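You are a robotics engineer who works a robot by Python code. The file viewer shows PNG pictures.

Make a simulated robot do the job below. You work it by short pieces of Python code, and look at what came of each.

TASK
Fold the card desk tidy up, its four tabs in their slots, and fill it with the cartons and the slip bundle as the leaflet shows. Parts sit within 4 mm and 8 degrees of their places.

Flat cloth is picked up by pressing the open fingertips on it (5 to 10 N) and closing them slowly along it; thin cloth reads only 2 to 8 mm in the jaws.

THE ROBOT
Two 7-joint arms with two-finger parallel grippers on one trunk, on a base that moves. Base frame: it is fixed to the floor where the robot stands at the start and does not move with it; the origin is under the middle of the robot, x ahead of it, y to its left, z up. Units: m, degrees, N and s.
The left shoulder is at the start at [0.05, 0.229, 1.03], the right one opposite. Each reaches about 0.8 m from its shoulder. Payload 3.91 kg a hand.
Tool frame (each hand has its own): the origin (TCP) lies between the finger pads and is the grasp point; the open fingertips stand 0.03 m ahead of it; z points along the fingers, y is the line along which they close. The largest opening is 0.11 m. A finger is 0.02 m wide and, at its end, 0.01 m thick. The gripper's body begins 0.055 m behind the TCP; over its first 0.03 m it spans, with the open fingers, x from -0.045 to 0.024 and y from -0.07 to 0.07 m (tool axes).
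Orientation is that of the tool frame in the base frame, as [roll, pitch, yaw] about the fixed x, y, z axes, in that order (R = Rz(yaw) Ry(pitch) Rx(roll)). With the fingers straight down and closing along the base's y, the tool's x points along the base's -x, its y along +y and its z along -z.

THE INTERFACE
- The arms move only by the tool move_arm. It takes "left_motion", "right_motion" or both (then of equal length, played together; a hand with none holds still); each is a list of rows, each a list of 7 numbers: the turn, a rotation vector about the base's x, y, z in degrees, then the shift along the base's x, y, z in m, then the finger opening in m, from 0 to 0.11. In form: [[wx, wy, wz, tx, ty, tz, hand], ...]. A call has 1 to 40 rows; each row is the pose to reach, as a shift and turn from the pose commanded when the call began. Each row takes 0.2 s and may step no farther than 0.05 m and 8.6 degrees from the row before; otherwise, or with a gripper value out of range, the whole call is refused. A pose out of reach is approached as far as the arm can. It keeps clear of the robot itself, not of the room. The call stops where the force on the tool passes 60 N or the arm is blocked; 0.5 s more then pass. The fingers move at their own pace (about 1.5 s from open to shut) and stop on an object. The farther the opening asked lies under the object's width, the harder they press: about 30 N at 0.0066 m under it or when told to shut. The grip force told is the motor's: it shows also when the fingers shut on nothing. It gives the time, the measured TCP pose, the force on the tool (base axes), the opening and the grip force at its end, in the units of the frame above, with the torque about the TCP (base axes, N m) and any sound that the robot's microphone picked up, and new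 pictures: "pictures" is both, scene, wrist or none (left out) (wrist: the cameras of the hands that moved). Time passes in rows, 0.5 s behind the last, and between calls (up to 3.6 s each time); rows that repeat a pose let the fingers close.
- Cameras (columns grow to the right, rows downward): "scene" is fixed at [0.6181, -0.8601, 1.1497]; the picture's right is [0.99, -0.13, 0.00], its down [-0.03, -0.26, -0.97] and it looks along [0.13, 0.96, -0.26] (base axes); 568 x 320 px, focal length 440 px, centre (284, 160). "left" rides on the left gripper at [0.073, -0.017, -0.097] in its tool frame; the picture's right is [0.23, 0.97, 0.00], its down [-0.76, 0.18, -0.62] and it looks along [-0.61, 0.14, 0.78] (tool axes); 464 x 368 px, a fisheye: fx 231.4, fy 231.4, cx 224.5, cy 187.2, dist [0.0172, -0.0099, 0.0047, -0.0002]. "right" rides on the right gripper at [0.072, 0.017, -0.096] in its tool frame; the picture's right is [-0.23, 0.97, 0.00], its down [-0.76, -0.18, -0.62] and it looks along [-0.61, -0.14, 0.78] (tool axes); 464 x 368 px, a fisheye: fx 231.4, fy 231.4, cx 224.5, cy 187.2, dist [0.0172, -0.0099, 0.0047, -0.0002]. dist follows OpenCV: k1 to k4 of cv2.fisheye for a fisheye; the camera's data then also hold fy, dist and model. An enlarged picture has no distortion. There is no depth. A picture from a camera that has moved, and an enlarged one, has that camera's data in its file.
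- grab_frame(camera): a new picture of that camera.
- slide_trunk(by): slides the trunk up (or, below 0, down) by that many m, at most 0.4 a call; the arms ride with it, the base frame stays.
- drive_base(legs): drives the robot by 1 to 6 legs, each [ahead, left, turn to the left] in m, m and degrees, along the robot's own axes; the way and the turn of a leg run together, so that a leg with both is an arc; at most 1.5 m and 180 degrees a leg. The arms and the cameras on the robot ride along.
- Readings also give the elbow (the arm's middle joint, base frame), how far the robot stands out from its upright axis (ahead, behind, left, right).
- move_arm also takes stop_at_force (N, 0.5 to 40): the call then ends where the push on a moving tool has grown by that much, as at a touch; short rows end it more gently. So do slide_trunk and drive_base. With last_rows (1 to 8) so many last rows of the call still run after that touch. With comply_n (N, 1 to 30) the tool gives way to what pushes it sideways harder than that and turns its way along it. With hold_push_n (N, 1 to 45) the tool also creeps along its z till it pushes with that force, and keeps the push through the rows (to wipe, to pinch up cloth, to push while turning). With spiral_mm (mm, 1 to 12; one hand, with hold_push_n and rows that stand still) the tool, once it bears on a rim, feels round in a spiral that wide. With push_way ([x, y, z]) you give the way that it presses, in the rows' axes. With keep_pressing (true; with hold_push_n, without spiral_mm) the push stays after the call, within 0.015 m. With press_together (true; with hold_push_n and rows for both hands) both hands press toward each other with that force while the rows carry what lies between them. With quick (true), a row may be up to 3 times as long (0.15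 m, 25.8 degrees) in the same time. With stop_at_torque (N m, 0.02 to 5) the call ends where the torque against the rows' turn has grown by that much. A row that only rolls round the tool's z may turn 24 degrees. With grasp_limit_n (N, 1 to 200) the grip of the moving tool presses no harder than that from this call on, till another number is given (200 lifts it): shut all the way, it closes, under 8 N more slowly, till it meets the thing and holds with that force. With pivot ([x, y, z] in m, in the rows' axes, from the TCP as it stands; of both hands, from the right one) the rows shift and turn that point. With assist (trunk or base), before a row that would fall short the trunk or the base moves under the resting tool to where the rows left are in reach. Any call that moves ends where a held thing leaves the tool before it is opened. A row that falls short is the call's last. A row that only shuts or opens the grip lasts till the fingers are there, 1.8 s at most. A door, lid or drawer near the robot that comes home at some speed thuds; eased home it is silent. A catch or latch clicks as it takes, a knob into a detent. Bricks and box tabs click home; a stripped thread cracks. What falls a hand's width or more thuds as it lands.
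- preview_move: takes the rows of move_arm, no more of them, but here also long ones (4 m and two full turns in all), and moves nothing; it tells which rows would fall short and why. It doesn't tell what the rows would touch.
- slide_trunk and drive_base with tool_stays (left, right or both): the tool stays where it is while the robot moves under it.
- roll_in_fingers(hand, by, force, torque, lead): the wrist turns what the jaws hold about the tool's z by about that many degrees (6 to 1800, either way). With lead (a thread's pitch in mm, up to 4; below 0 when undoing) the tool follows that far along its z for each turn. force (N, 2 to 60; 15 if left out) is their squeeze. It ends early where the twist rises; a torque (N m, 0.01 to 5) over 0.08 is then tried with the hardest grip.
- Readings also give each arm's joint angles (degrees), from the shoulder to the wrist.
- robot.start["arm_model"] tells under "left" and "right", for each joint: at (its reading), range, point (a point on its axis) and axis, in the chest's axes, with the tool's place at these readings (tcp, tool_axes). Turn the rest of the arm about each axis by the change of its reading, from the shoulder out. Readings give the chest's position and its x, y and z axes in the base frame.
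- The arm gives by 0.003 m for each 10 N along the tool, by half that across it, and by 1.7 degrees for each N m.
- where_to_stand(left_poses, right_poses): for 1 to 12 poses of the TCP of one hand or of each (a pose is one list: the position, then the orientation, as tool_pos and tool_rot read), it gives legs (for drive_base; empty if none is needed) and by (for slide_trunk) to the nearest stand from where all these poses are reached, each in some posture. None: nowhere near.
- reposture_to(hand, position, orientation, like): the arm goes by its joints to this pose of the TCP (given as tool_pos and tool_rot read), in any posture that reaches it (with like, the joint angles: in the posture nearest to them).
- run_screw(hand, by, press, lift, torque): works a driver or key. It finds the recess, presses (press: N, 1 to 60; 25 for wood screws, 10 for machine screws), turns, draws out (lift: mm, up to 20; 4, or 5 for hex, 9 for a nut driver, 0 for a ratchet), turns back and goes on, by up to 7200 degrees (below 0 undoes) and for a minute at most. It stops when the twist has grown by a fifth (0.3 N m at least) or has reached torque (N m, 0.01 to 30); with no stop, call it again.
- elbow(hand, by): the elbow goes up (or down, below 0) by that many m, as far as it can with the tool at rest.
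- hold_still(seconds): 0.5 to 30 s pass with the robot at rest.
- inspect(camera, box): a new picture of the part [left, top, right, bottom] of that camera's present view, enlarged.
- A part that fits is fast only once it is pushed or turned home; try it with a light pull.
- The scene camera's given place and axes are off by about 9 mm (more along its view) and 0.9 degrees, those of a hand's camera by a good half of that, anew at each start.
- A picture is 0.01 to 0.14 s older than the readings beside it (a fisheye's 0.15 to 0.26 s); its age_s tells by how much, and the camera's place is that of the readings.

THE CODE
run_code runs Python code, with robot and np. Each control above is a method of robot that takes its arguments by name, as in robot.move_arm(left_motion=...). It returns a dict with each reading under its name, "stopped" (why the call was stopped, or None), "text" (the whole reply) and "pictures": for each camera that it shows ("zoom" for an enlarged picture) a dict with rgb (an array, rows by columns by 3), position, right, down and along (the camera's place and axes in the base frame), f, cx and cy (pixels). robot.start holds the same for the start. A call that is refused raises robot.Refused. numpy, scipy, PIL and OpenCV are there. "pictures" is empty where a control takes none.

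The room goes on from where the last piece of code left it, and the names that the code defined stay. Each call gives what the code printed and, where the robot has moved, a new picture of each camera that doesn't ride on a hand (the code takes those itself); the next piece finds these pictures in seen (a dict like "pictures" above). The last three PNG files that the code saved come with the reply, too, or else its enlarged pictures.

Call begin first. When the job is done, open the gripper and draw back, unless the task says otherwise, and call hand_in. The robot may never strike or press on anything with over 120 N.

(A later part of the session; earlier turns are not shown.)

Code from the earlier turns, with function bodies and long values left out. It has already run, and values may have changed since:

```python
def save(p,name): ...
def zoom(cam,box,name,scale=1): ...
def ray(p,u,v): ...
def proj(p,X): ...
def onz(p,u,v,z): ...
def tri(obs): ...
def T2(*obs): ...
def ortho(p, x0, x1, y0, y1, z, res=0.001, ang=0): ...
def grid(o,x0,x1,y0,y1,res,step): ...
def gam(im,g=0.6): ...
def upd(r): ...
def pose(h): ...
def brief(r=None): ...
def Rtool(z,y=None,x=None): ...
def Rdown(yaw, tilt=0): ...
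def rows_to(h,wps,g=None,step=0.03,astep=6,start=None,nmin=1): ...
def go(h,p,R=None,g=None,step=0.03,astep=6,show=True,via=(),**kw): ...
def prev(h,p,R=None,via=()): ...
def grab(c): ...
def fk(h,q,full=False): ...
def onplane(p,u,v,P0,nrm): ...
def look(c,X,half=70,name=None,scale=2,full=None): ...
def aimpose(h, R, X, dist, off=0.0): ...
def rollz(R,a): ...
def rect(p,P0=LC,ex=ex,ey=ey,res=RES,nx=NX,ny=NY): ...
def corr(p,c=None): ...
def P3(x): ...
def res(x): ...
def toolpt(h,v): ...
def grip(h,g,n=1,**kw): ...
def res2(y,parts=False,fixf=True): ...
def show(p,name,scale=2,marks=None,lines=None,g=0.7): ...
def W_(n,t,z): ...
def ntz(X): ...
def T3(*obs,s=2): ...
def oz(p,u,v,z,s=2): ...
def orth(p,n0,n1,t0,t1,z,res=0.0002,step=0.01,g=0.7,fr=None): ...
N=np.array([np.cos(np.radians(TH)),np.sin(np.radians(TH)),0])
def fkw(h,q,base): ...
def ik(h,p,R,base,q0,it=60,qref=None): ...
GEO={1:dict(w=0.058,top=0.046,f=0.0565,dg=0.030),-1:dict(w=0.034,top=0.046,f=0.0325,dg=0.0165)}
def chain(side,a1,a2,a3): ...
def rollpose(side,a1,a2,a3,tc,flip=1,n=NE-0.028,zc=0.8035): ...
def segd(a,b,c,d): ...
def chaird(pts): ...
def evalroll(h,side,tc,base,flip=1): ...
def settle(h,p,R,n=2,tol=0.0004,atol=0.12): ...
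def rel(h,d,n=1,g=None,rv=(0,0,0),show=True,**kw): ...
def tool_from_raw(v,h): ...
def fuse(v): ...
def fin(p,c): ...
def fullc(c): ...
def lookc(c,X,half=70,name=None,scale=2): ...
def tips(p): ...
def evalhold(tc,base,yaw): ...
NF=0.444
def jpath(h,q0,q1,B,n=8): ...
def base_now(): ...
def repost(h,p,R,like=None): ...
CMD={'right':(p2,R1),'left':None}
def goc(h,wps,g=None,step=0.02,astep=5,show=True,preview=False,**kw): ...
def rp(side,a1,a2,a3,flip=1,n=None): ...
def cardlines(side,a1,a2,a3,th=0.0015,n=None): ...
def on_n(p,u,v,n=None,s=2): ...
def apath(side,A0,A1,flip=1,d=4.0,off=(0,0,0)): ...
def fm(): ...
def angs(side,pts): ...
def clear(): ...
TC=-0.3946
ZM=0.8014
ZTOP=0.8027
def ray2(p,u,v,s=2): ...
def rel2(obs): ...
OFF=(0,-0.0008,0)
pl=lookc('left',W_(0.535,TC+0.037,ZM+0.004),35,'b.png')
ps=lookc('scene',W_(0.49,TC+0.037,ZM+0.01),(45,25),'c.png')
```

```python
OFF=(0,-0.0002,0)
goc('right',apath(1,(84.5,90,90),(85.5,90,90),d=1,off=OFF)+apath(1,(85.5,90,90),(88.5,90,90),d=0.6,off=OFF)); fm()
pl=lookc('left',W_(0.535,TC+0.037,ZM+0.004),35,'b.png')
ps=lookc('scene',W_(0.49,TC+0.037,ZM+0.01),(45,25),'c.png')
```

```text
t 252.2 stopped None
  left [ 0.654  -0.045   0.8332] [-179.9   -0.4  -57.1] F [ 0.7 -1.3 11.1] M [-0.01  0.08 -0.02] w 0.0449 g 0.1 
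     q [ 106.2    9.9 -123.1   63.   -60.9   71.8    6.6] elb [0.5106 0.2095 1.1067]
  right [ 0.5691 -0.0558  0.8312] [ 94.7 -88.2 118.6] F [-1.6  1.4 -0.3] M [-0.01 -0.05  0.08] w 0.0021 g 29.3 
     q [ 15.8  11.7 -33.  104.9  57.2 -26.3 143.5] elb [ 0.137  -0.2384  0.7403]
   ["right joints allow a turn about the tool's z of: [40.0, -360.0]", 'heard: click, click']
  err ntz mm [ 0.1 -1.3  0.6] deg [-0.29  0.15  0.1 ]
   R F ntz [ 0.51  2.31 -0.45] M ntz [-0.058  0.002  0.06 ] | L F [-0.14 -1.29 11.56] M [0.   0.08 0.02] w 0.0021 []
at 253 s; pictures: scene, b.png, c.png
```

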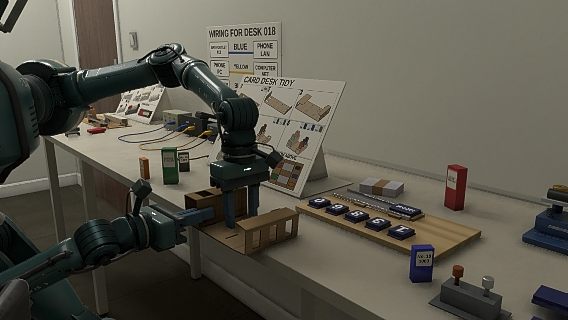

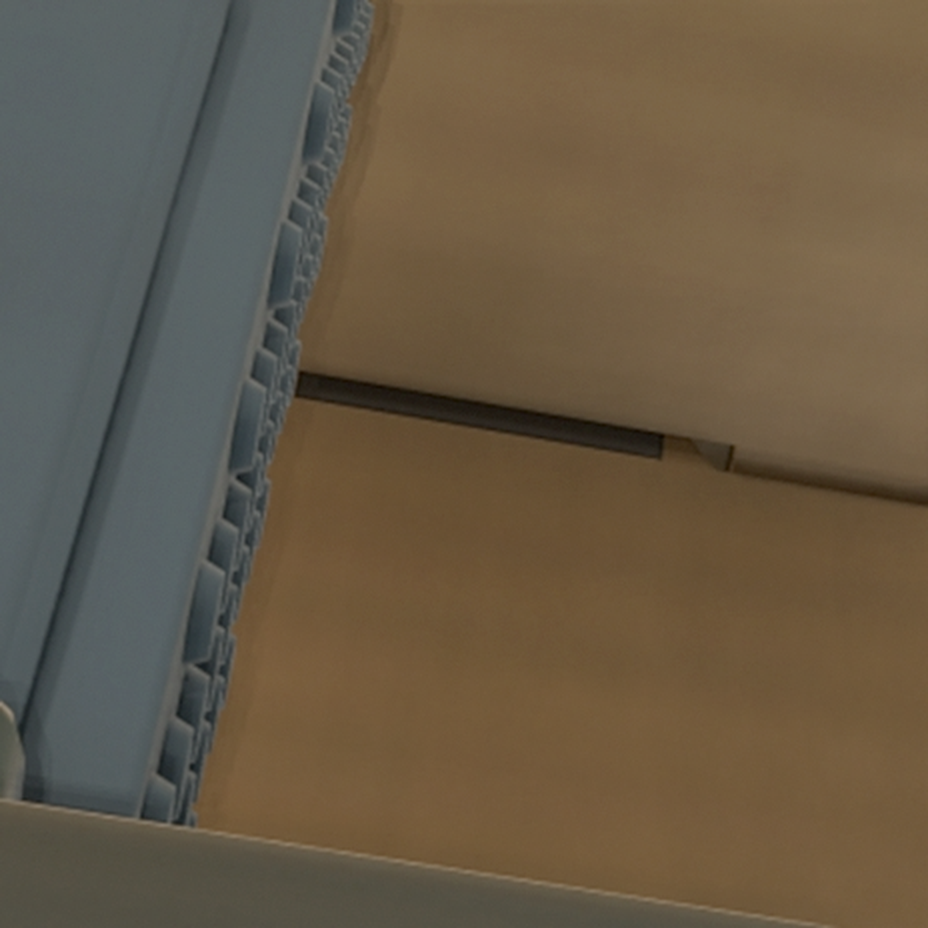

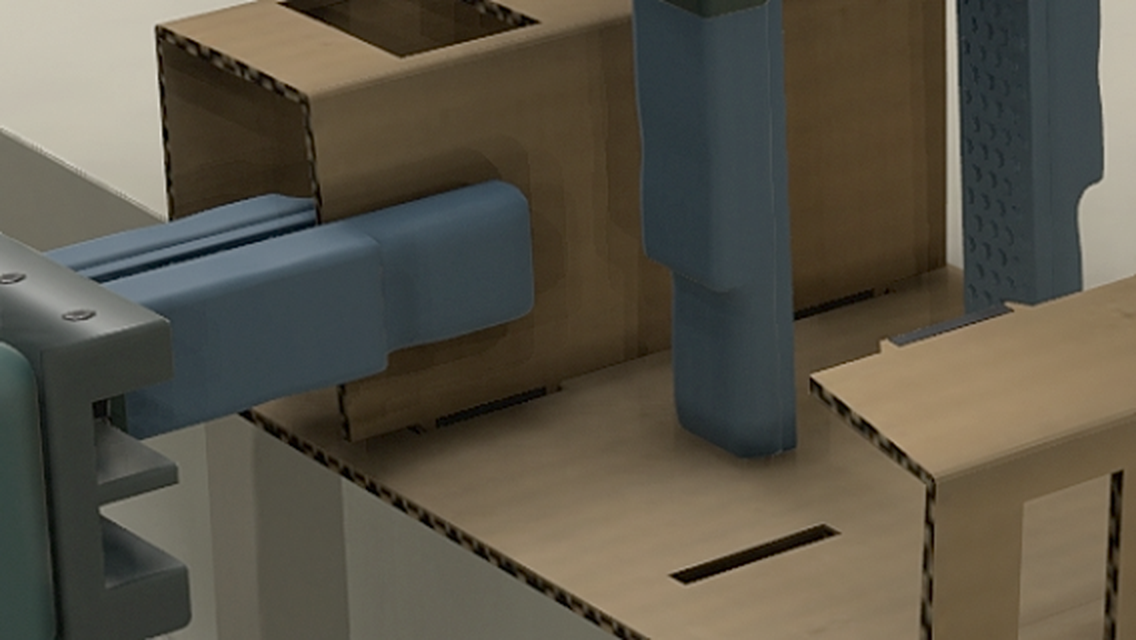

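```python
goc('right',apath(1,(88.5,90,90),(90,90,90),d=0.5,off=(0,0.0001,0)),show=False); fm()
p,R=CMD['right']
goc('right',[(p+[0,0,-0.0008],R)],step=0.0003,show=False); fm()
pl=lookc('left',W_(0.535,TC+0.037,ZM+0.004),35,'a.png')
goc('right',[(p,R)],step=0.0003,show=False)
r=grip('right',0.014); print(r['text'].split('\n')[-2:]); fm()
pl=lookc('left',W_(0.535,TC+0.037,ZM+0.004),35,'b.png')
ps=lookc('scene',W_(0.49,TC+0.037,ZM+0.01),(45,25),'c.png')
```

```text
R F ntz [ 0.8   1.55 -0.36] M ntz [-0.086 -0.004  0.2  ] | L F [-0.08 -1.06 12.18] M [ 0.02  0.11 -0.02] w 0.0021 []
   R F ntz [ 2.36  0.3  -0.05] M ntz [-0.086 -0.004  0.26 ] | L F [-0.46 -1.18 11.83] M [ 0.04  0.04 -0.03] w 0.0021 []
['chest position: [0.0901, 0.0769, 1.0296]', 'chest axes: [[0.9398, -0.3418, 0.001], [0.3418, 0.9398, 0.0002], [-0.001, 0.0002, 1.0]]']
   R F ntz [-0.   -0.33  0.21] M ntz [0.   0.   0.02] | L F [ 0.03 -0.69 11.83] M [ 0.05  0.05 -0.01] w 0.0143 []
at 258 s; pictures: scene, a.png, b.png, c.png
```

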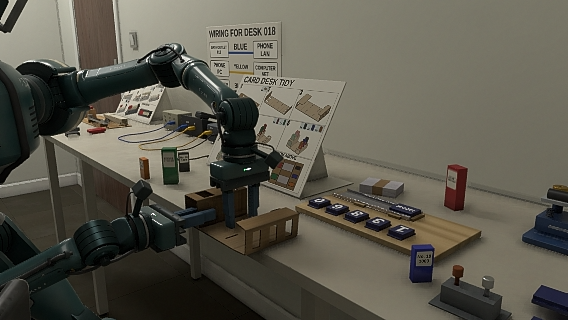

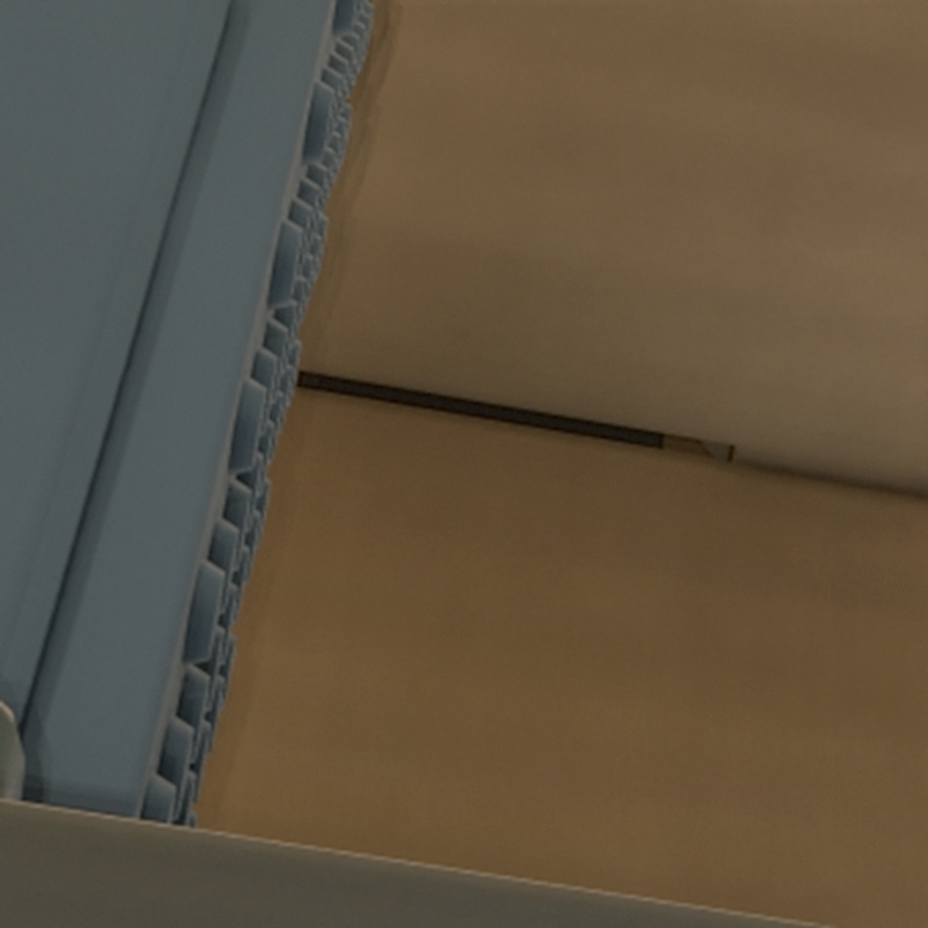

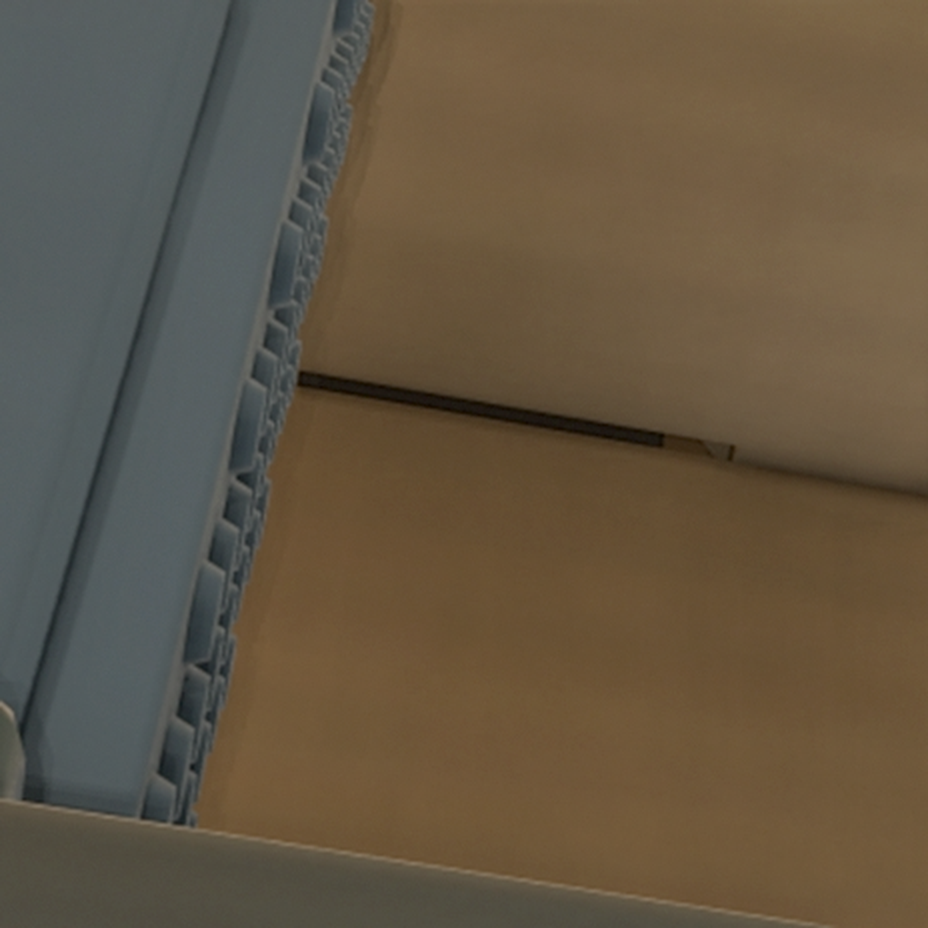

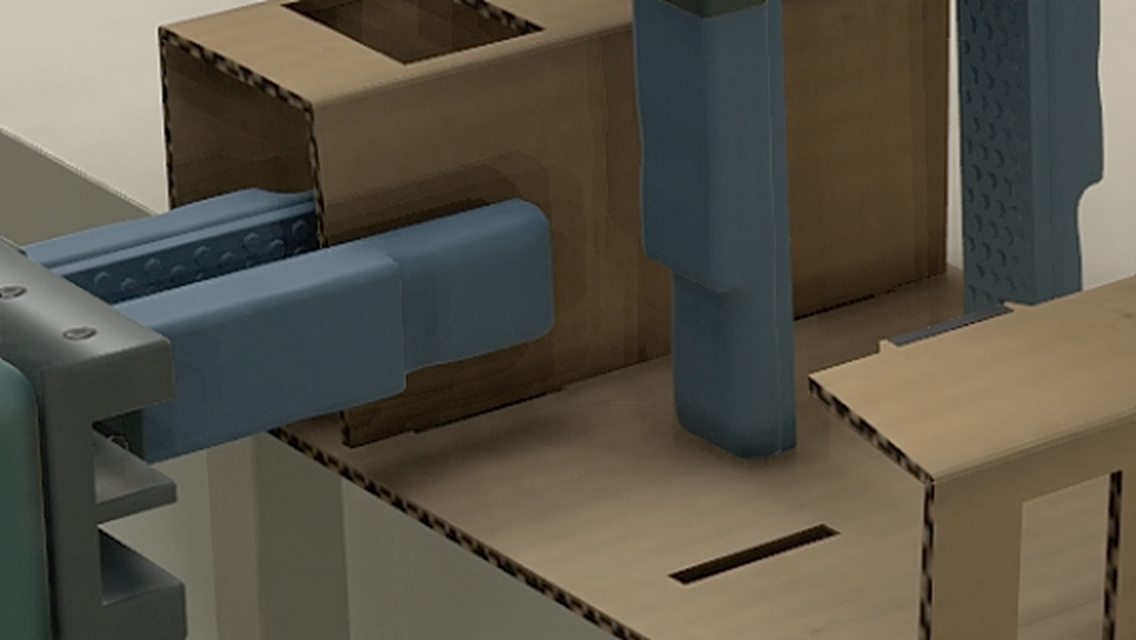

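```python
p,R=CMD['right']
goc('right',[(p-0.048*N,R)],step=0.01,show=False)
upd(robot.hold_still(seconds=0.5))
pr=lookc('right',W_(NF,TC+0.05,ZM+0.025),60)
show(pr,'a.png',lines=cardlines(1,90,90,90,th=0.0012))
GEO[-1]['dg']=0.017
pa,Ra=rp(-1,3,84,88,flip=-1,n=0.398)
print(goc('right',[(pa,Ra),rp(-1,3,84,88,flip=-1)]+apath(-1,(3,84,88),(90,90,90),flip=-1,d=6),preview=True,step=0.04,astep=8))
goc('right',[(pa,Ra)],g=0.022); clear(); fm()
pr=lookc('right',W_(NF,TC-0.09,ZM+0.025),60)
show(pr,'b.png',lines=cardlines(-1,3,84,88,th=0.0012),marks=tips(pr))
```

```text
every row is in reach
t 263.8 stopped None
  left [ 0.6539 -0.045   0.8332] [-179.9   -0.3  -57. ] F [ 0.2 -1.1 12.3] M [-0.02  0.08  0.  ] w 0.0449 g 0.1 
     q [ 106.2    9.9 -123.1   63.   -60.9   71.9    6.6] elb [0.5082 0.2053 1.1039]
  right [ 0.6059 -0.1995  0.8508] [ 89.9  -4.9 123.1] F [-0.3 -1.1  0.4] M [0.02 0.01 0.02] w 0.022 g 0.0 
     q [ 29.2  28.6 -31.3  92.4 101.2 -27.2  35.5] elb [ 0.153  -0.3373  0.7945]
   ["right joints allow a turn about the tool's z of: [180.0, -210.0]"]
  err ntz mm [-0.2 -1.7  0.2] deg [-0.1  -0.1  -0.11]
  chair clearance 0.092 elbow [ 0.15 -0.34  0.8 ] wrist [ 0.45 -0.3   0.85]
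   R F ntz [-0.4  -0.08 -0.05] M ntz [-0.008  0.005  0.02 ] | L F [-0.03 -0.61 11.88] M [ 0.02  0.03 -0.02] w 0.022 []
at 264 s; pictures: scene, a.png, b.png
```

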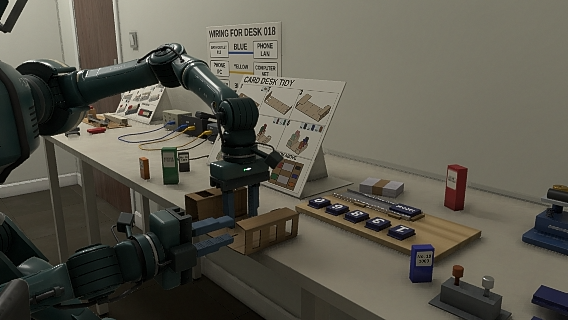

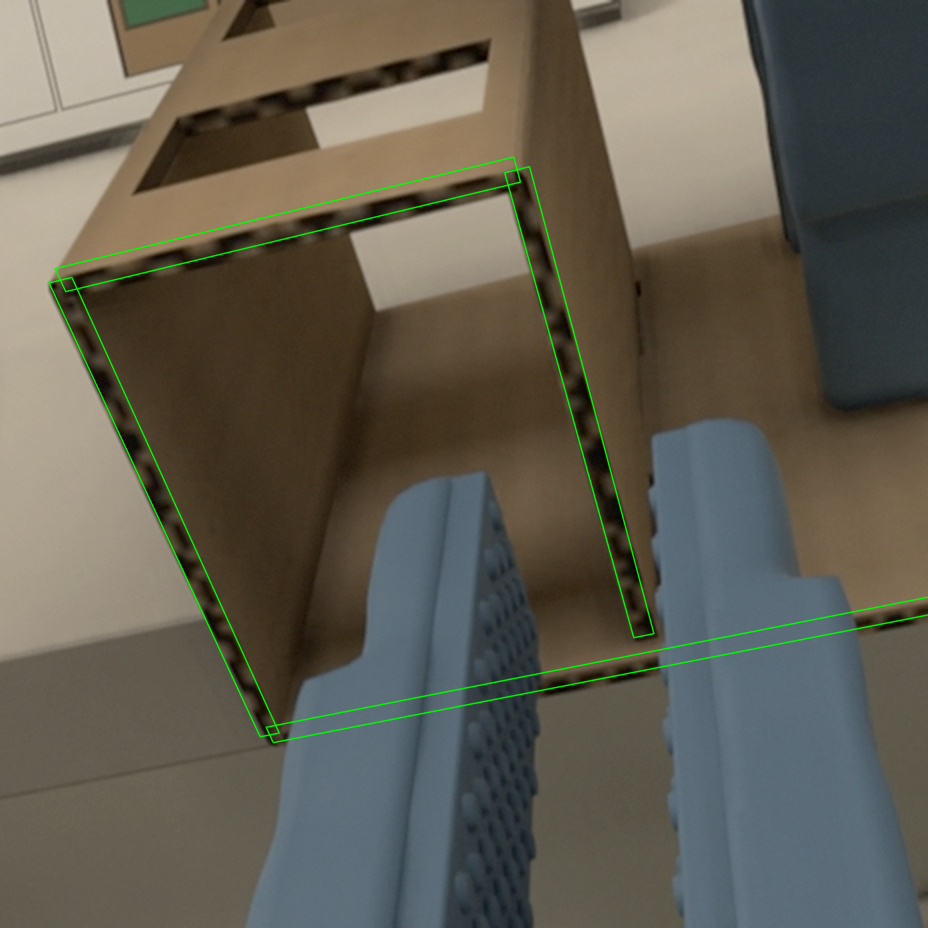

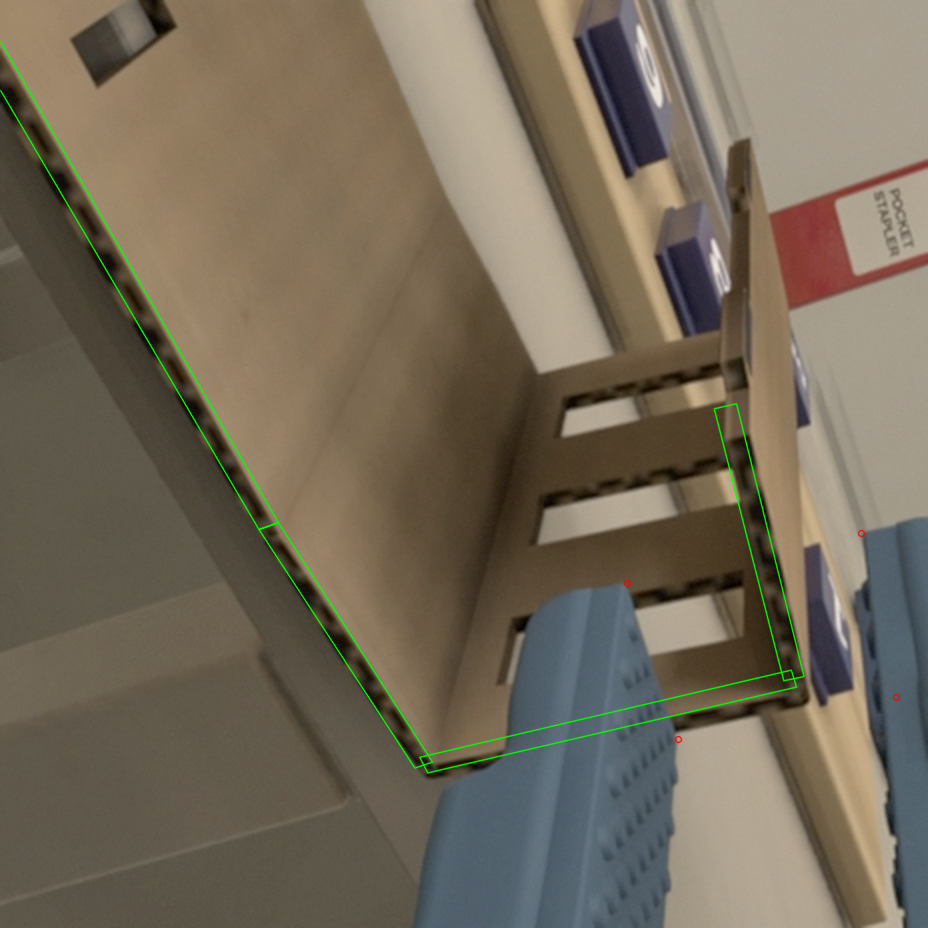

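```python
P=[on_n(pr,428,771),on_n(pr,798,695),on_n(pr,740,437,NF+0.003)]; print(P,angs(-1,P))
A=(3,82.5,88)
goc('right',[rp(-1,*A,flip=-1,n=0.40),rp(-1,*A,flip=-1,n=0.435)],step=0.008,show=False)
goc('right',[rp(-1,*A,flip=-1)],step=0.003,show=False)
grip('right',0.0); fm()
goc('right',apath(-1,A,(45,90,90),flip=-1,d=3.5),show=False); fm(); clear()
goc('right',apath(-1,(45,90,90),(78,90,90),flip=-1,d=3)); fm(); clear()
pr=lookc('right',W_(NF,TC-0.055,ZM+0.012),50)
show(pr,'a.png',lines=cardlines(-1,78,90,90,th=0.0012))
pr2=lookc('right',W_(NF+0.01,TC-0.037,ZM+0.003),32,'b.png')
pl=lookc('left',W_(0.51,TC-0.037,ZM+0.004),70,'c.png')
```

```text
[array([ 0.444 , -0.118 ,  0.8033]), array([ 0.444 , -0.1217,  0.8489]), array([ 0.447 , -0.0907,  0.8523])] (array([ 3.1, 82.2, 88.4]), array([0.035 , 0.0458, 0.0312]))
   R F ntz [-0.1  -0.1   0.36] M ntz [-0.05   0.033  0.01 ] | L F [ 0.09 -0.85 11.89] M [0.03 0.08 0.  ] w 0.0025 []
   R F ntz [-1.37 -2.97  0.15] M ntz [0.107 0.145 0.06 ] | L F [-0.21  1.34 12.58] M [ 0.07  0.09 -0.13] w 0.0025 []
  chair clearance 0.097 elbow [ 0.18 -0.32  0.79] wrist [ 0.46 -0.24  0.85]
t 274.9 stopped None
  left [ 0.6537 -0.0446  0.8332] [-179.9   -0.3  -57.3] F [-0.4  1.8 12.2] M [ 0.01  0.13 -0.16] w 0.0449 g 0.2 
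     q [ 106.2   10.  -123.    63.   -60.9   72.1    6.4] elb [0.5073 0.2072 1.1076]
  right [ 0.6117 -0.124   0.8303] [ 88.7  78.  121.8] F [ 0.5 -4.5 -0.1] M [ 0.01  0.12 -0.09] w 0.0025 g 29.1 
     q [ 29.5  23.  -40.   93.   88.6 -18.3 -38.9] elb [ 0.169  -0.3134  0.7847]
   ["right joints allow a turn about the tool's z of: [220.0, -130.0]"]
  err ntz mm [-1.5 -2.6  2.7] deg [-0.   -0.27 -0.13]
   R F ntz [-1.59 -4.31  0.01] M ntz [ 0.08   0.067 -0.08 ] | L F [-0.14  1.31 12.97] M [ 0.06  0.09 -0.14] w 0.0025 []
  chair clearance 0.094 elbow [ 0.17 -0.31  0.78] wrist [ 0.45 -0.23  0.83]
at 276 s; pictures: scene, a.png, b.png, c.png
```

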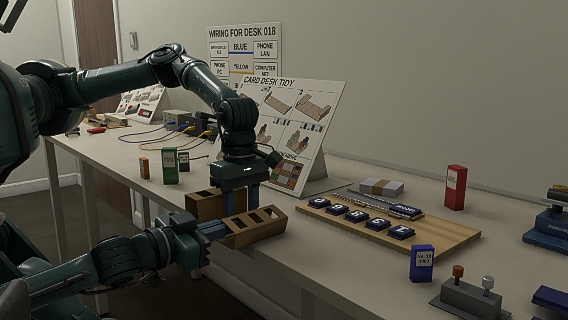

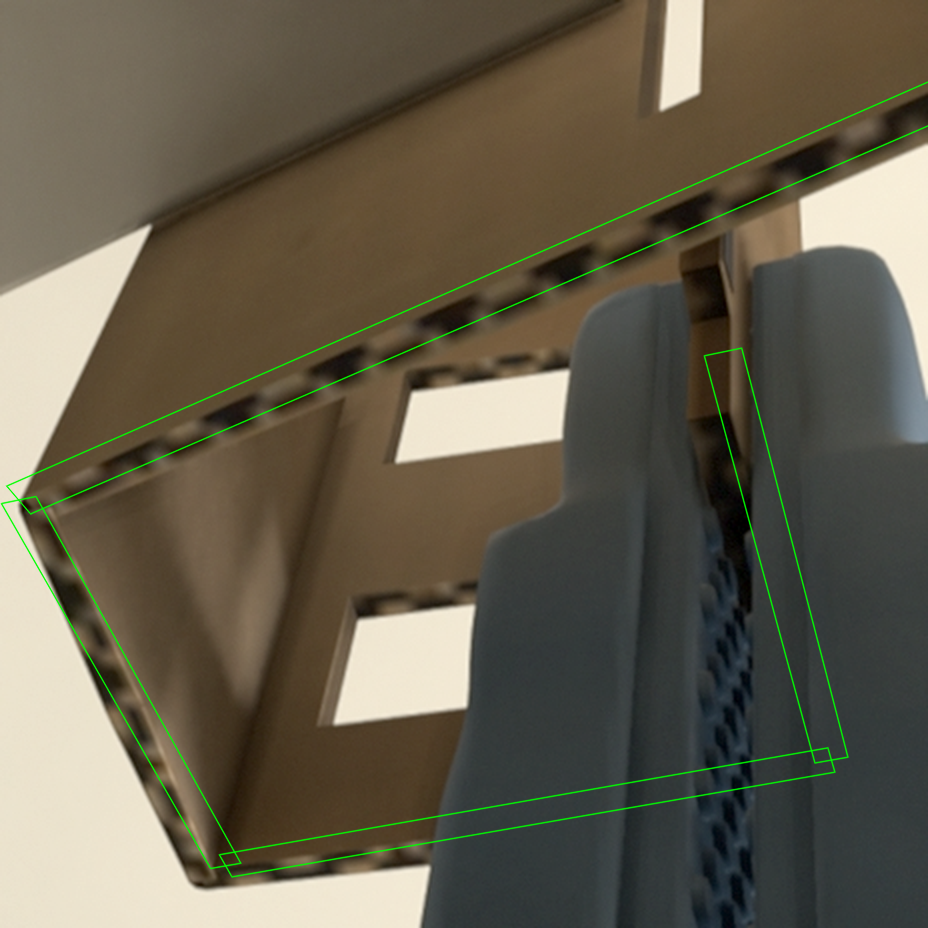

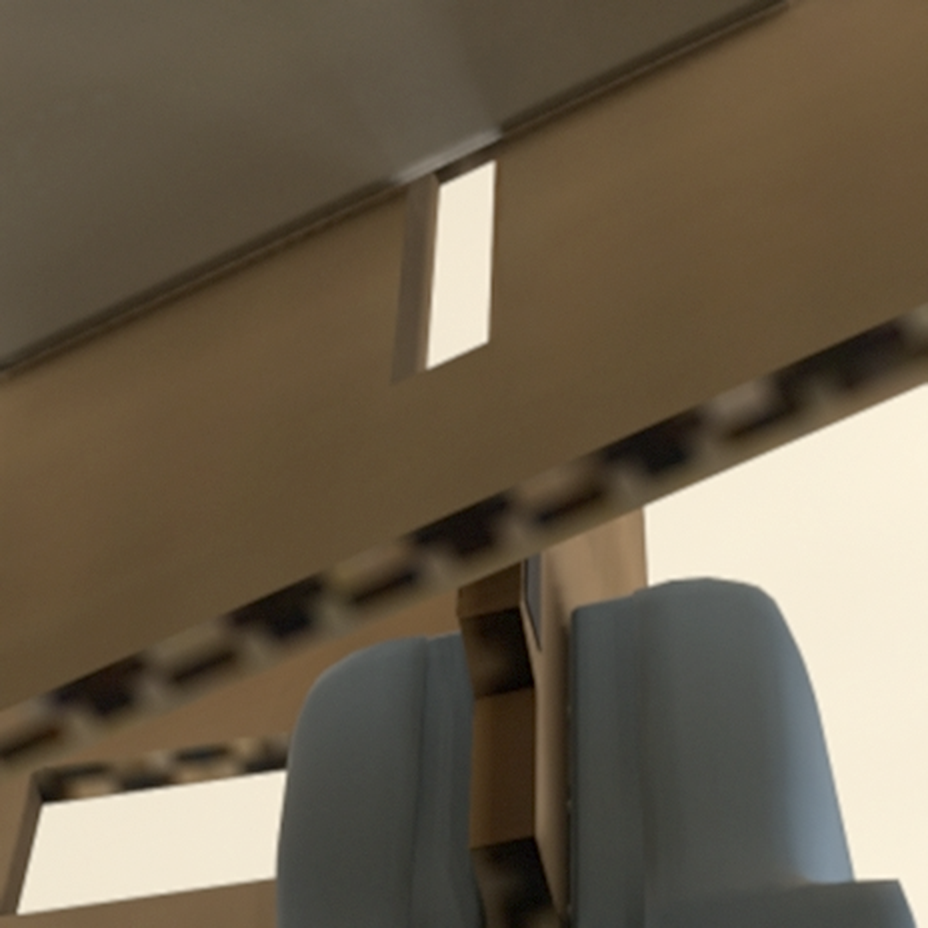

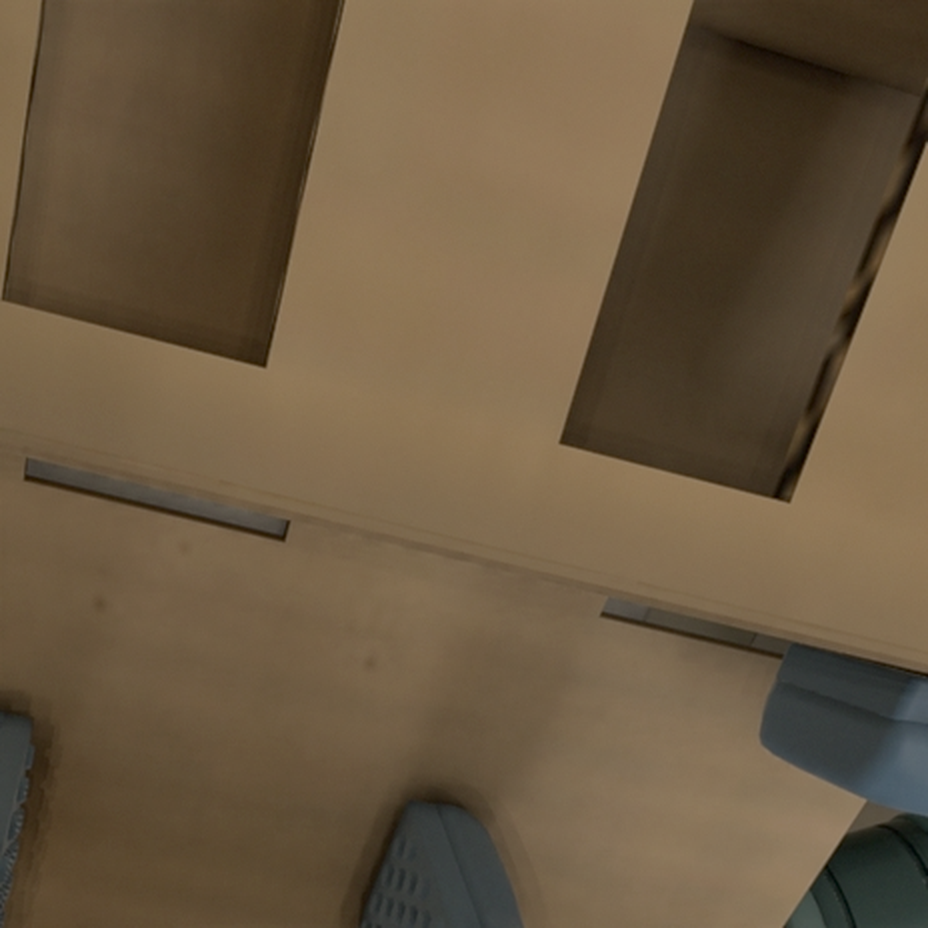

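```python
def slotrel(p,slot,tab,sh):
    S=np.array([on_n(p,*a,NF+0.014) for a in slot]); Tb=np.array([on_n(p,*a,NF+0.017) for a in tab]); Sh=np.array([on_n(p,*a,NF+0.003) for a in sh])
    print('slot',S.ravel(),'w',(S[1]-S[0])*1000)
    if len(tab): print('tab tip - slot underside mm',(Tb.mean(0)-S.mean(0))[1:]*1000,'thick',np.linalg.norm(Tb[1]-Tb[0])*1000)
    print('shoulder - slot underside mm',(Sh.mean(0)-S.mean(0))[1:]*1000,'thick',np.linalg.norm(Sh[1]-Sh[0])*1000)
slotrel(pr2,[(392,382),(489,343)],[(459,618),(522,609)],[(471,848),(537,838)])
print('tool',ntz(pr2['tool'][0])-[0,TC,0],'cmd',ntz(CMD['right'][0])-[0,TC,0])
print('crease1',on_n(pr,33,505),'crease2',on_n(pr,203,877),'base edge',on_n(pr,690,195),on_n(pr,700,240))
```

```text
slot [ 0.458  -0.0388  0.8007  0.458  -0.0345  0.8009] w [-0.     4.318  0.185]
tab tip - slot underside mm [-3.9516 12.5406] thick 2.8134026756768233
shoulder - slot underside mm [-4.5275 15.5406] thick 2.7629402076969343
tool [ 0.4447 -0.044   0.83  ] cmd [ 0.4455 -0.0415  0.8276]
crease1 [ 0.444  -0.0824  0.8021] crease2 [ 0.444  -0.0923  0.835 ] base edge [ 0.444  -0.0347  0.8007] [ 0.444  -0.0354  0.8035]
at 276 s; pictures: none, as the robot has not moved
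```

```python
OFF=(0.0008,0.0024,-0.0015)
goc('right',apath(-1,(78,90,90),(79,90,90),flip=-1,d=1,off=(0.0004,0.0012,-0.0007))+apath(-1,(79,90,90),(82,90,90),flip=-1,d=1,off=OFF)); fm()
pr2=lookc('right',W_(NF+0.01,TC-0.037,ZM+0.003),32,'b.png')
```

```text
t 276.7 stopped None
  left [ 0.6538 -0.0443  0.8332] [-179.9   -0.3  -57.2] F [ 0.   0.3 12.8] M [ 0.01  0.03 -0.13] w 0.0449 g 0.1 
     q [ 106.2   10.  -123.    63.   -60.9   72.1    6.4] elb [0.5107 0.2069 1.107 ]
  right [ 0.6099 -0.12    0.8263] [ 87.9  82.4 121. ] F [-1.2 -2.7  0. ] M [-0.02  0.16 -0.11] w 0.0025 g 30.3 
     q [ 29.   22.8 -40.5  93.1  89.  -17.6 -44.2] elb [ 0.168  -0.3132  0.7808]
   ["right joints allow a turn about the tool's z of: [220.0, -120.0]"]
  err ntz mm [-1.7 -2.4  3.2] deg [-0.41 -0.28 -0.12]
   R F ntz [-2.4  -2.71 -0.12] M ntz [ 0.056  0.214 -0.05 ] | L F [-0.29  1.6  12.19] M [ 0.08  0.05 -0.05] w 0.0025 []
at 277 s; pictures: scene, b.png
```

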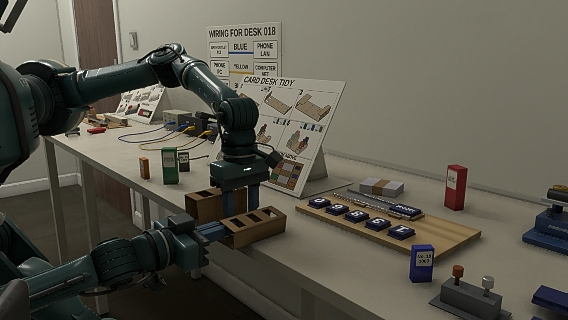

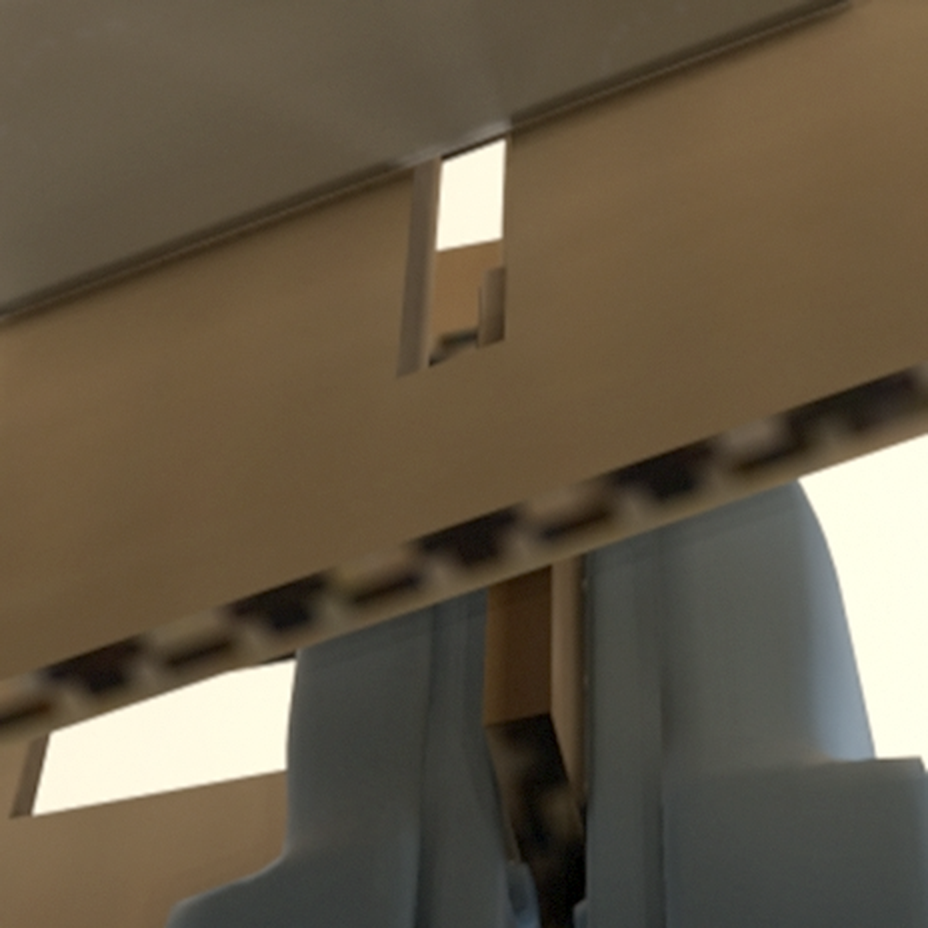

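```python
slotrel(pr2,[(398,377),(504,340)],[],[(485,725),(551,715)])
print('tool',ntz(pr2['tool'][0])-[0,TC,0],'cmd',ntz(CMD['right'][0])-[0,TC,0])
```

```text
slot [ 0.458  -0.0391  0.8008  0.458  -0.0345  0.8008] w [0.     4.6545 0.0309]
shoulder - slot underside mm [-1.12   10.6216] thick 2.6925533124459022
tool [ 0.4457 -0.0399  0.8257] cmd [ 0.4463 -0.0374  0.8231]
at 277 s; pictures: none, as the robot has not moved
```

```python
OFF=(0.0012,0.0025,-0.0021)
goc('right',apath(-1,(82,90,90),(85.5,90,90),flip=-1,d=0.8,off=OFF)); fm()
pr2=lookc('right',W_(NF+0.01,TC-0.037,ZM+0.003),32,'b.png')
```

```text
t 278.6 stopped None
  left [ 0.6538 -0.0443  0.8332] [-180.    -0.3  -57. ] F [-0.7  1.5 12.3] M [ 0.    0.11 -0.1 ] w 0.0449 g 0.1 
     q [ 106.2   10.  -123.    63.   -60.9   72.1    6.4] elb [0.5107 0.2069 1.107 ]
  right [ 0.6109 -0.1202  0.822 ] [ 86.2  85.8 119.3] F [-0.2 -3.6 -0.3] M [-0.07  0.25  0.04] w 0.0025 g 30.2 
     q [ 28.7  22.8 -40.8  93.1  88.8 -17.1 -47.6] elb [ 0.164  -0.3113  0.7816]
   ["right joints allow a turn about the tool's z of: [220.0, -120.0]"]
  err ntz mm [-1.3 -4.5  2.1] deg [-0.31 -0.28 -0.11]
   R F ntz [-2.75 -3.76  0.11] M ntz [0.076 0.189 0.05 ] | L F [-0.11  1.33 12.33] M [ 0.07  0.1  -0.13] w 0.0025 []
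at 279 s; pictures: scene, b.png
```

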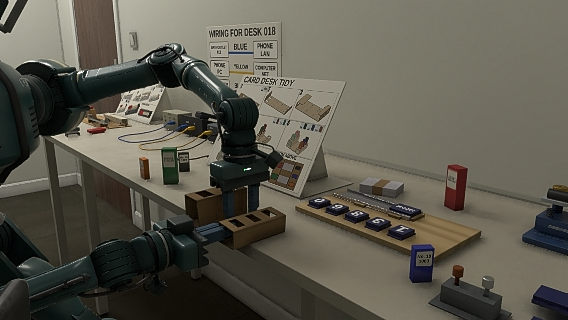

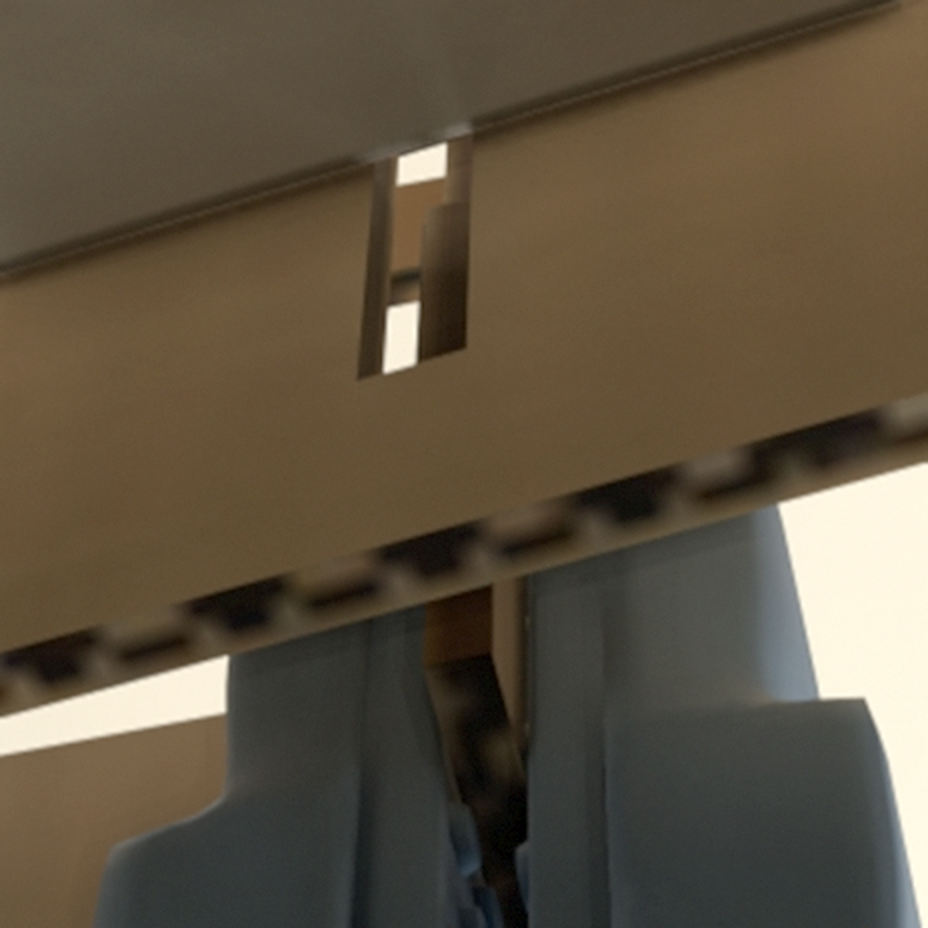

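```python
slotrel(pr2,[(357,380),(466,347)],[],[(425,667),(491,653)])
print('tab rear tip corner',on_n(pr2,428,208,NF+0.039),'tool',ntz(pr2['tool'][0])-[0,TC,0])
```

```text
slot [ 0.458  -0.0407  0.8006  0.458  -0.0359  0.8006] w [-0.      4.7829 -0.0697]
shoulder - slot underside mm [-0.3165  7.6782] thick 2.739704973585791
tab rear tip corner [ 0.483  -0.0397  0.8051] tool [ 0.4447 -0.0395  0.8222]
at 279 s; pictures: none, as the robot has not moved
```

```python
OFF=(0.0012,0.0024,-0.0023)
goc('right',apath(-1,(85.5,90,90),(89.3,90,90),flip=-1,d=0.5,off=OFF)); fm()
pr2=lookc('right',W_(NF+0.01,TC-0.037,ZM+0.003),32,'b.png')
```

```text
t 281.1 stopped None
  left [ 0.6538 -0.0442  0.8332] [-179.9   -0.2  -57.2] F [-0.5  1.6 12.5] M [-0.01  0.13 -0.11] w 0.0449 g 0.0 
     q [ 106.2   10.  -123.    63.   -60.9   72.1    6.4] elb [0.5107 0.2069 1.107 ]
  right [ 0.6091 -0.1176  0.8189] [59.6 89.4 92.6] F [ 0.1 -5.1 -0.2] M [0.06 0.05 0.03] w 0.0025 g 30.3 
     q [ 28.4  22.7 -41.   93.1  89.1 -16.8 -52. ] elb [ 0.1661 -0.3091  0.7826]
   ["right joints allow a turn about the tool's z of: [280.0, -110.0]"]
  err ntz mm [-1.4 -2.5  2.2] deg [-0.18 -0.3  -0.2 ]
   R F ntz [-2.52 -3.59  0.24] M ntz [ 0.036 -0.036  0.04 ] | L F [ 0.2   1.88 12.09] M [ 0.07  0.09 -0.09] w 0.0025 []
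at 282 s; pictures: scene, b.png
```

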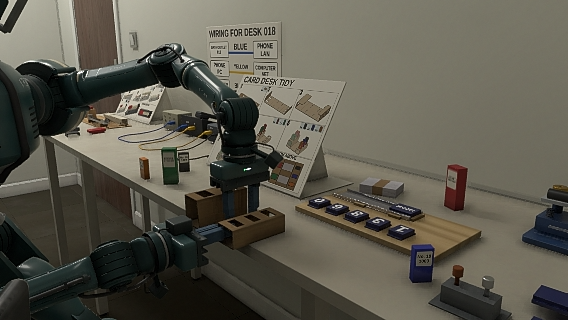

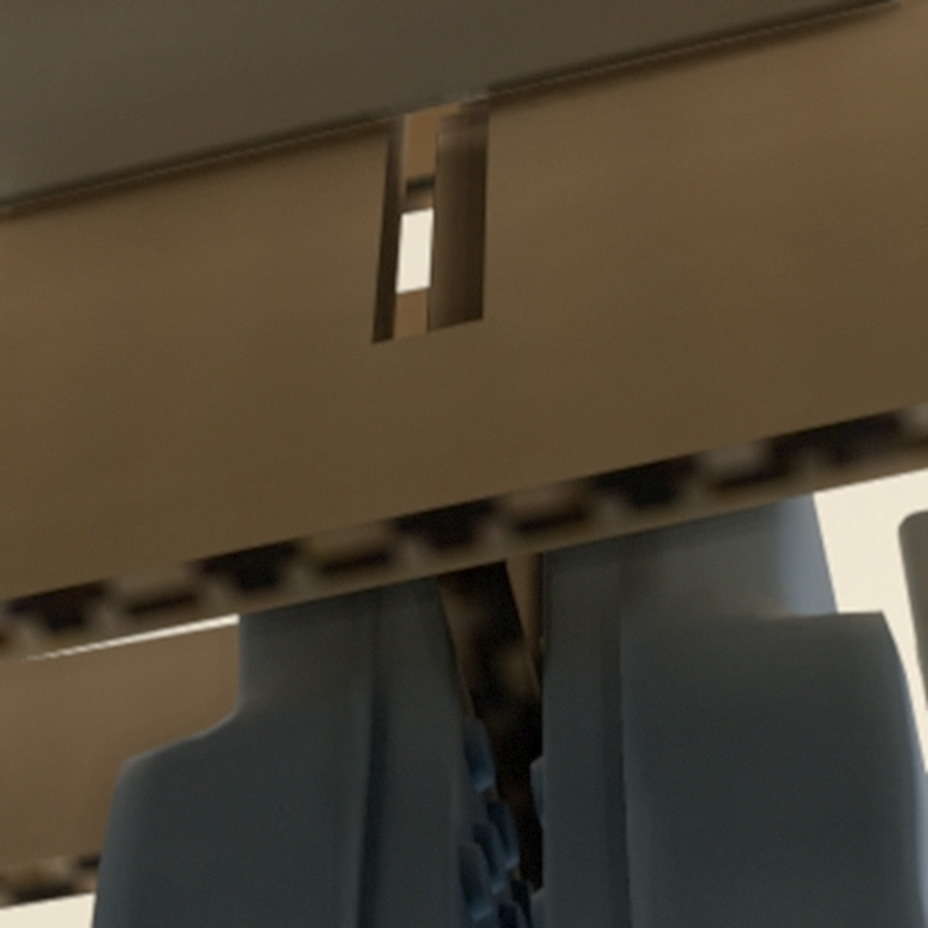

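```python
print('tab rear tip corner',on_n(pr2,440,118,NF+0.039),on_n(pr2,371,344,NF+0.014),on_n(pr2,483,318,NF+0.014))
OFF=(0.0012,0.0020,-0.0033)
p,R=rp(-1,90,90,90,flip=-1)
goc('right',[(p+W_(*OFF),R)],step=0.0003); fm()
pr2=lookc('right',W_(NF+0.01,TC-0.037,ZM+0.003),32,'b.png')
```

```text
tab rear tip corner [ 0.483  -0.0382  0.8014] [ 0.458  -0.0399  0.7993] [ 0.458  -0.0351  0.7993]
t 283.0 stopped None
  left [ 0.6539 -0.0441  0.8332] [-179.9   -0.2  -57.1] F [-0.7  1.1 12.2] M [ 0.03  0.11 -0.09] w 0.0449 g 0.0 
     q [ 106.2   10.  -123.    63.   -60.9   72.     6.4] elb [0.5083 0.2054 1.104 ]
  right [ 0.6077 -0.1173  0.8186] [-36.2  89.6  -3.3] F [-0.8 -3.7  1.2] M [0.05 0.07 0.02] w 0.0025 g 30.2 
     q [ 28.3  22.6 -40.9  92.9  89.8 -16.9 -53.6] elb [ 0.1651 -0.3067  0.7776]
   ["right joints allow a turn about the tool's z of: [280.0, -110.0]", 'heard: click, click']
  err ntz mm [-2.4 -1.3  3.5] deg [-0.24 -0.32 -0.3 ]
   R F ntz [-3.55 -1.44  1.73] M ntz [0.069 0.014 0.04 ] | L F [ 0.57  1.17 12.32] M [ 0.07  0.06 -0.1 ] w 0.0025 []
at 284 s; pictures: scene, b.png
```

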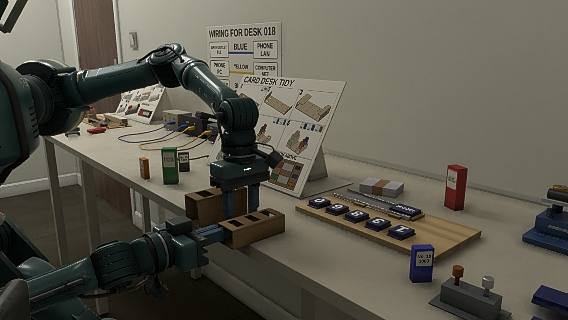

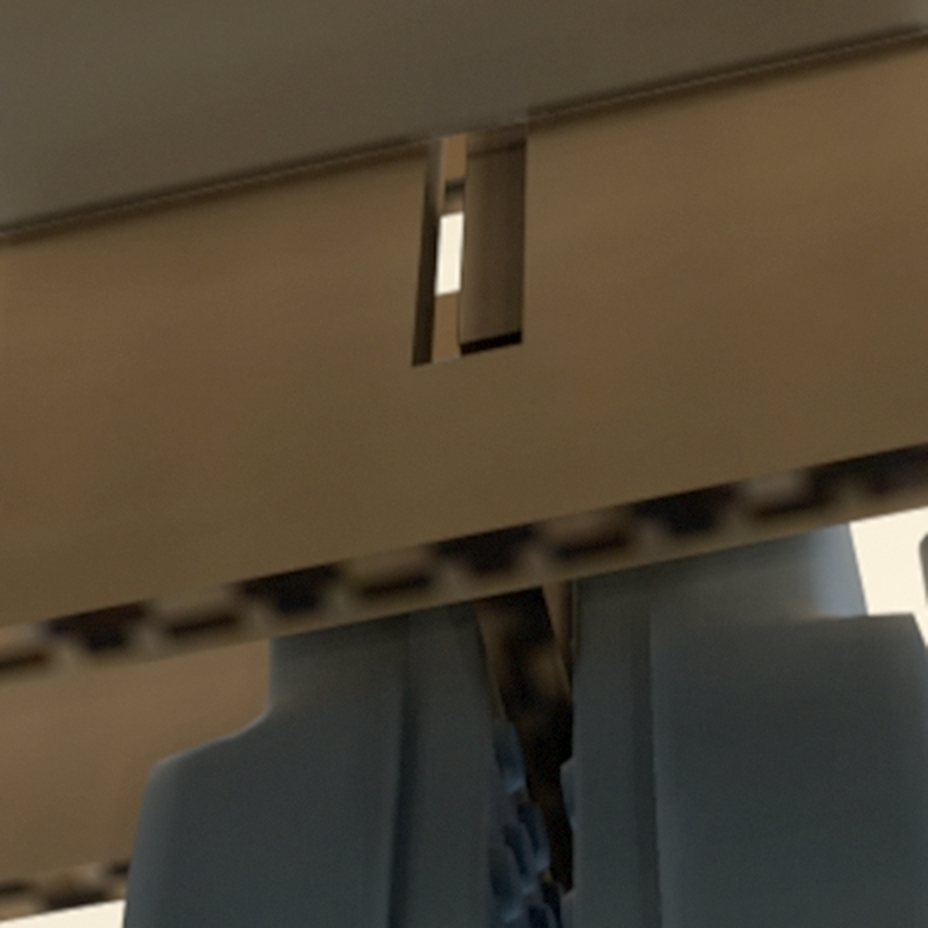

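```python
p,R=CMD['right']
goc('right',[(p+W_(-0.0004,0,-0.0008),R)],step=0.0003,show=False); fm()
goc('right',[(p+W_(-0.0008,0,0.0003),R)],step=0.0004,show=False)
r=grip('right',0.012); fm()
p,R=CMD['right']
goc('right',[(p+W_(0,-0.001,0.001),R),(p+W_(-0.05,-0.001,0.001),R)],step=0.008); fm()
pr2=lookc('right',W_(NF+0.01,TC-0.037,ZM+0.003),32,'a.png')
pr=lookc('right',W_(NF,TC,ZM+0.015),100)
show(pr,'b.png',lines=cardlines(-1,90,90,90,th=0.0012)+cardlines(1,90,90,90,th=0.0012))
ps=lookc('scene',W_(0.5,TC,ZM+0.02),(64,36),'c.png')
```

```text
R F ntz [-3.36 -1.66  2.15] M ntz [0.044 0.067 0.04 ] | L F [ 0.44  1.18 12.08] M [ 0.05  0.08 -0.07] w 0.0025 []
   R F ntz [-0.25 -0.45 -0.45] M ntz [0.003 0.022 0.   ] | L F [-0.01  1.04 12.45] M [ 0.07  0.07 -0.06] w 0.0122 []
t 289.4 stopped None
  left [ 0.6539 -0.0441  0.8332] [-179.9   -0.2  -57.1] F [-1.2  1.  12.3] M [ 0.02  0.13 -0.06] w 0.0449 g 0.0 
     q [ 106.2   10.  -123.1   63.   -60.9   72.1    6.5] elb [0.5103 0.2075 1.1051]
  right [ 0.5677 -0.1445  0.8172] [-46.1  89.5 -13. ] F [0.1 0.7 0.5] M [ 0.   -0.01 -0.02] w 0.0122 g 0.1 
     q [ 21.7  29.2 -36.7 100.8  94.2 -18.1 -56.7] elb [ 0.1214 -0.3277  0.7796]
   ["right joints allow a turn about the tool's z of: [280.0, -110.0]"]
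  err ntz mm [ 0.  -1.2  0.8] deg [-0.36 -0.35 -0.1 ]
   R F ntz [0.1  0.09 0.43] M ntz [-0.014 -0.003 -0.02 ] | L F [-0.23  1.09 12.01] M [ 0.06  0.11 -0.04] w 0.0122 []
at 290 s; pictures: scene, a.png, b.png, c.png
```

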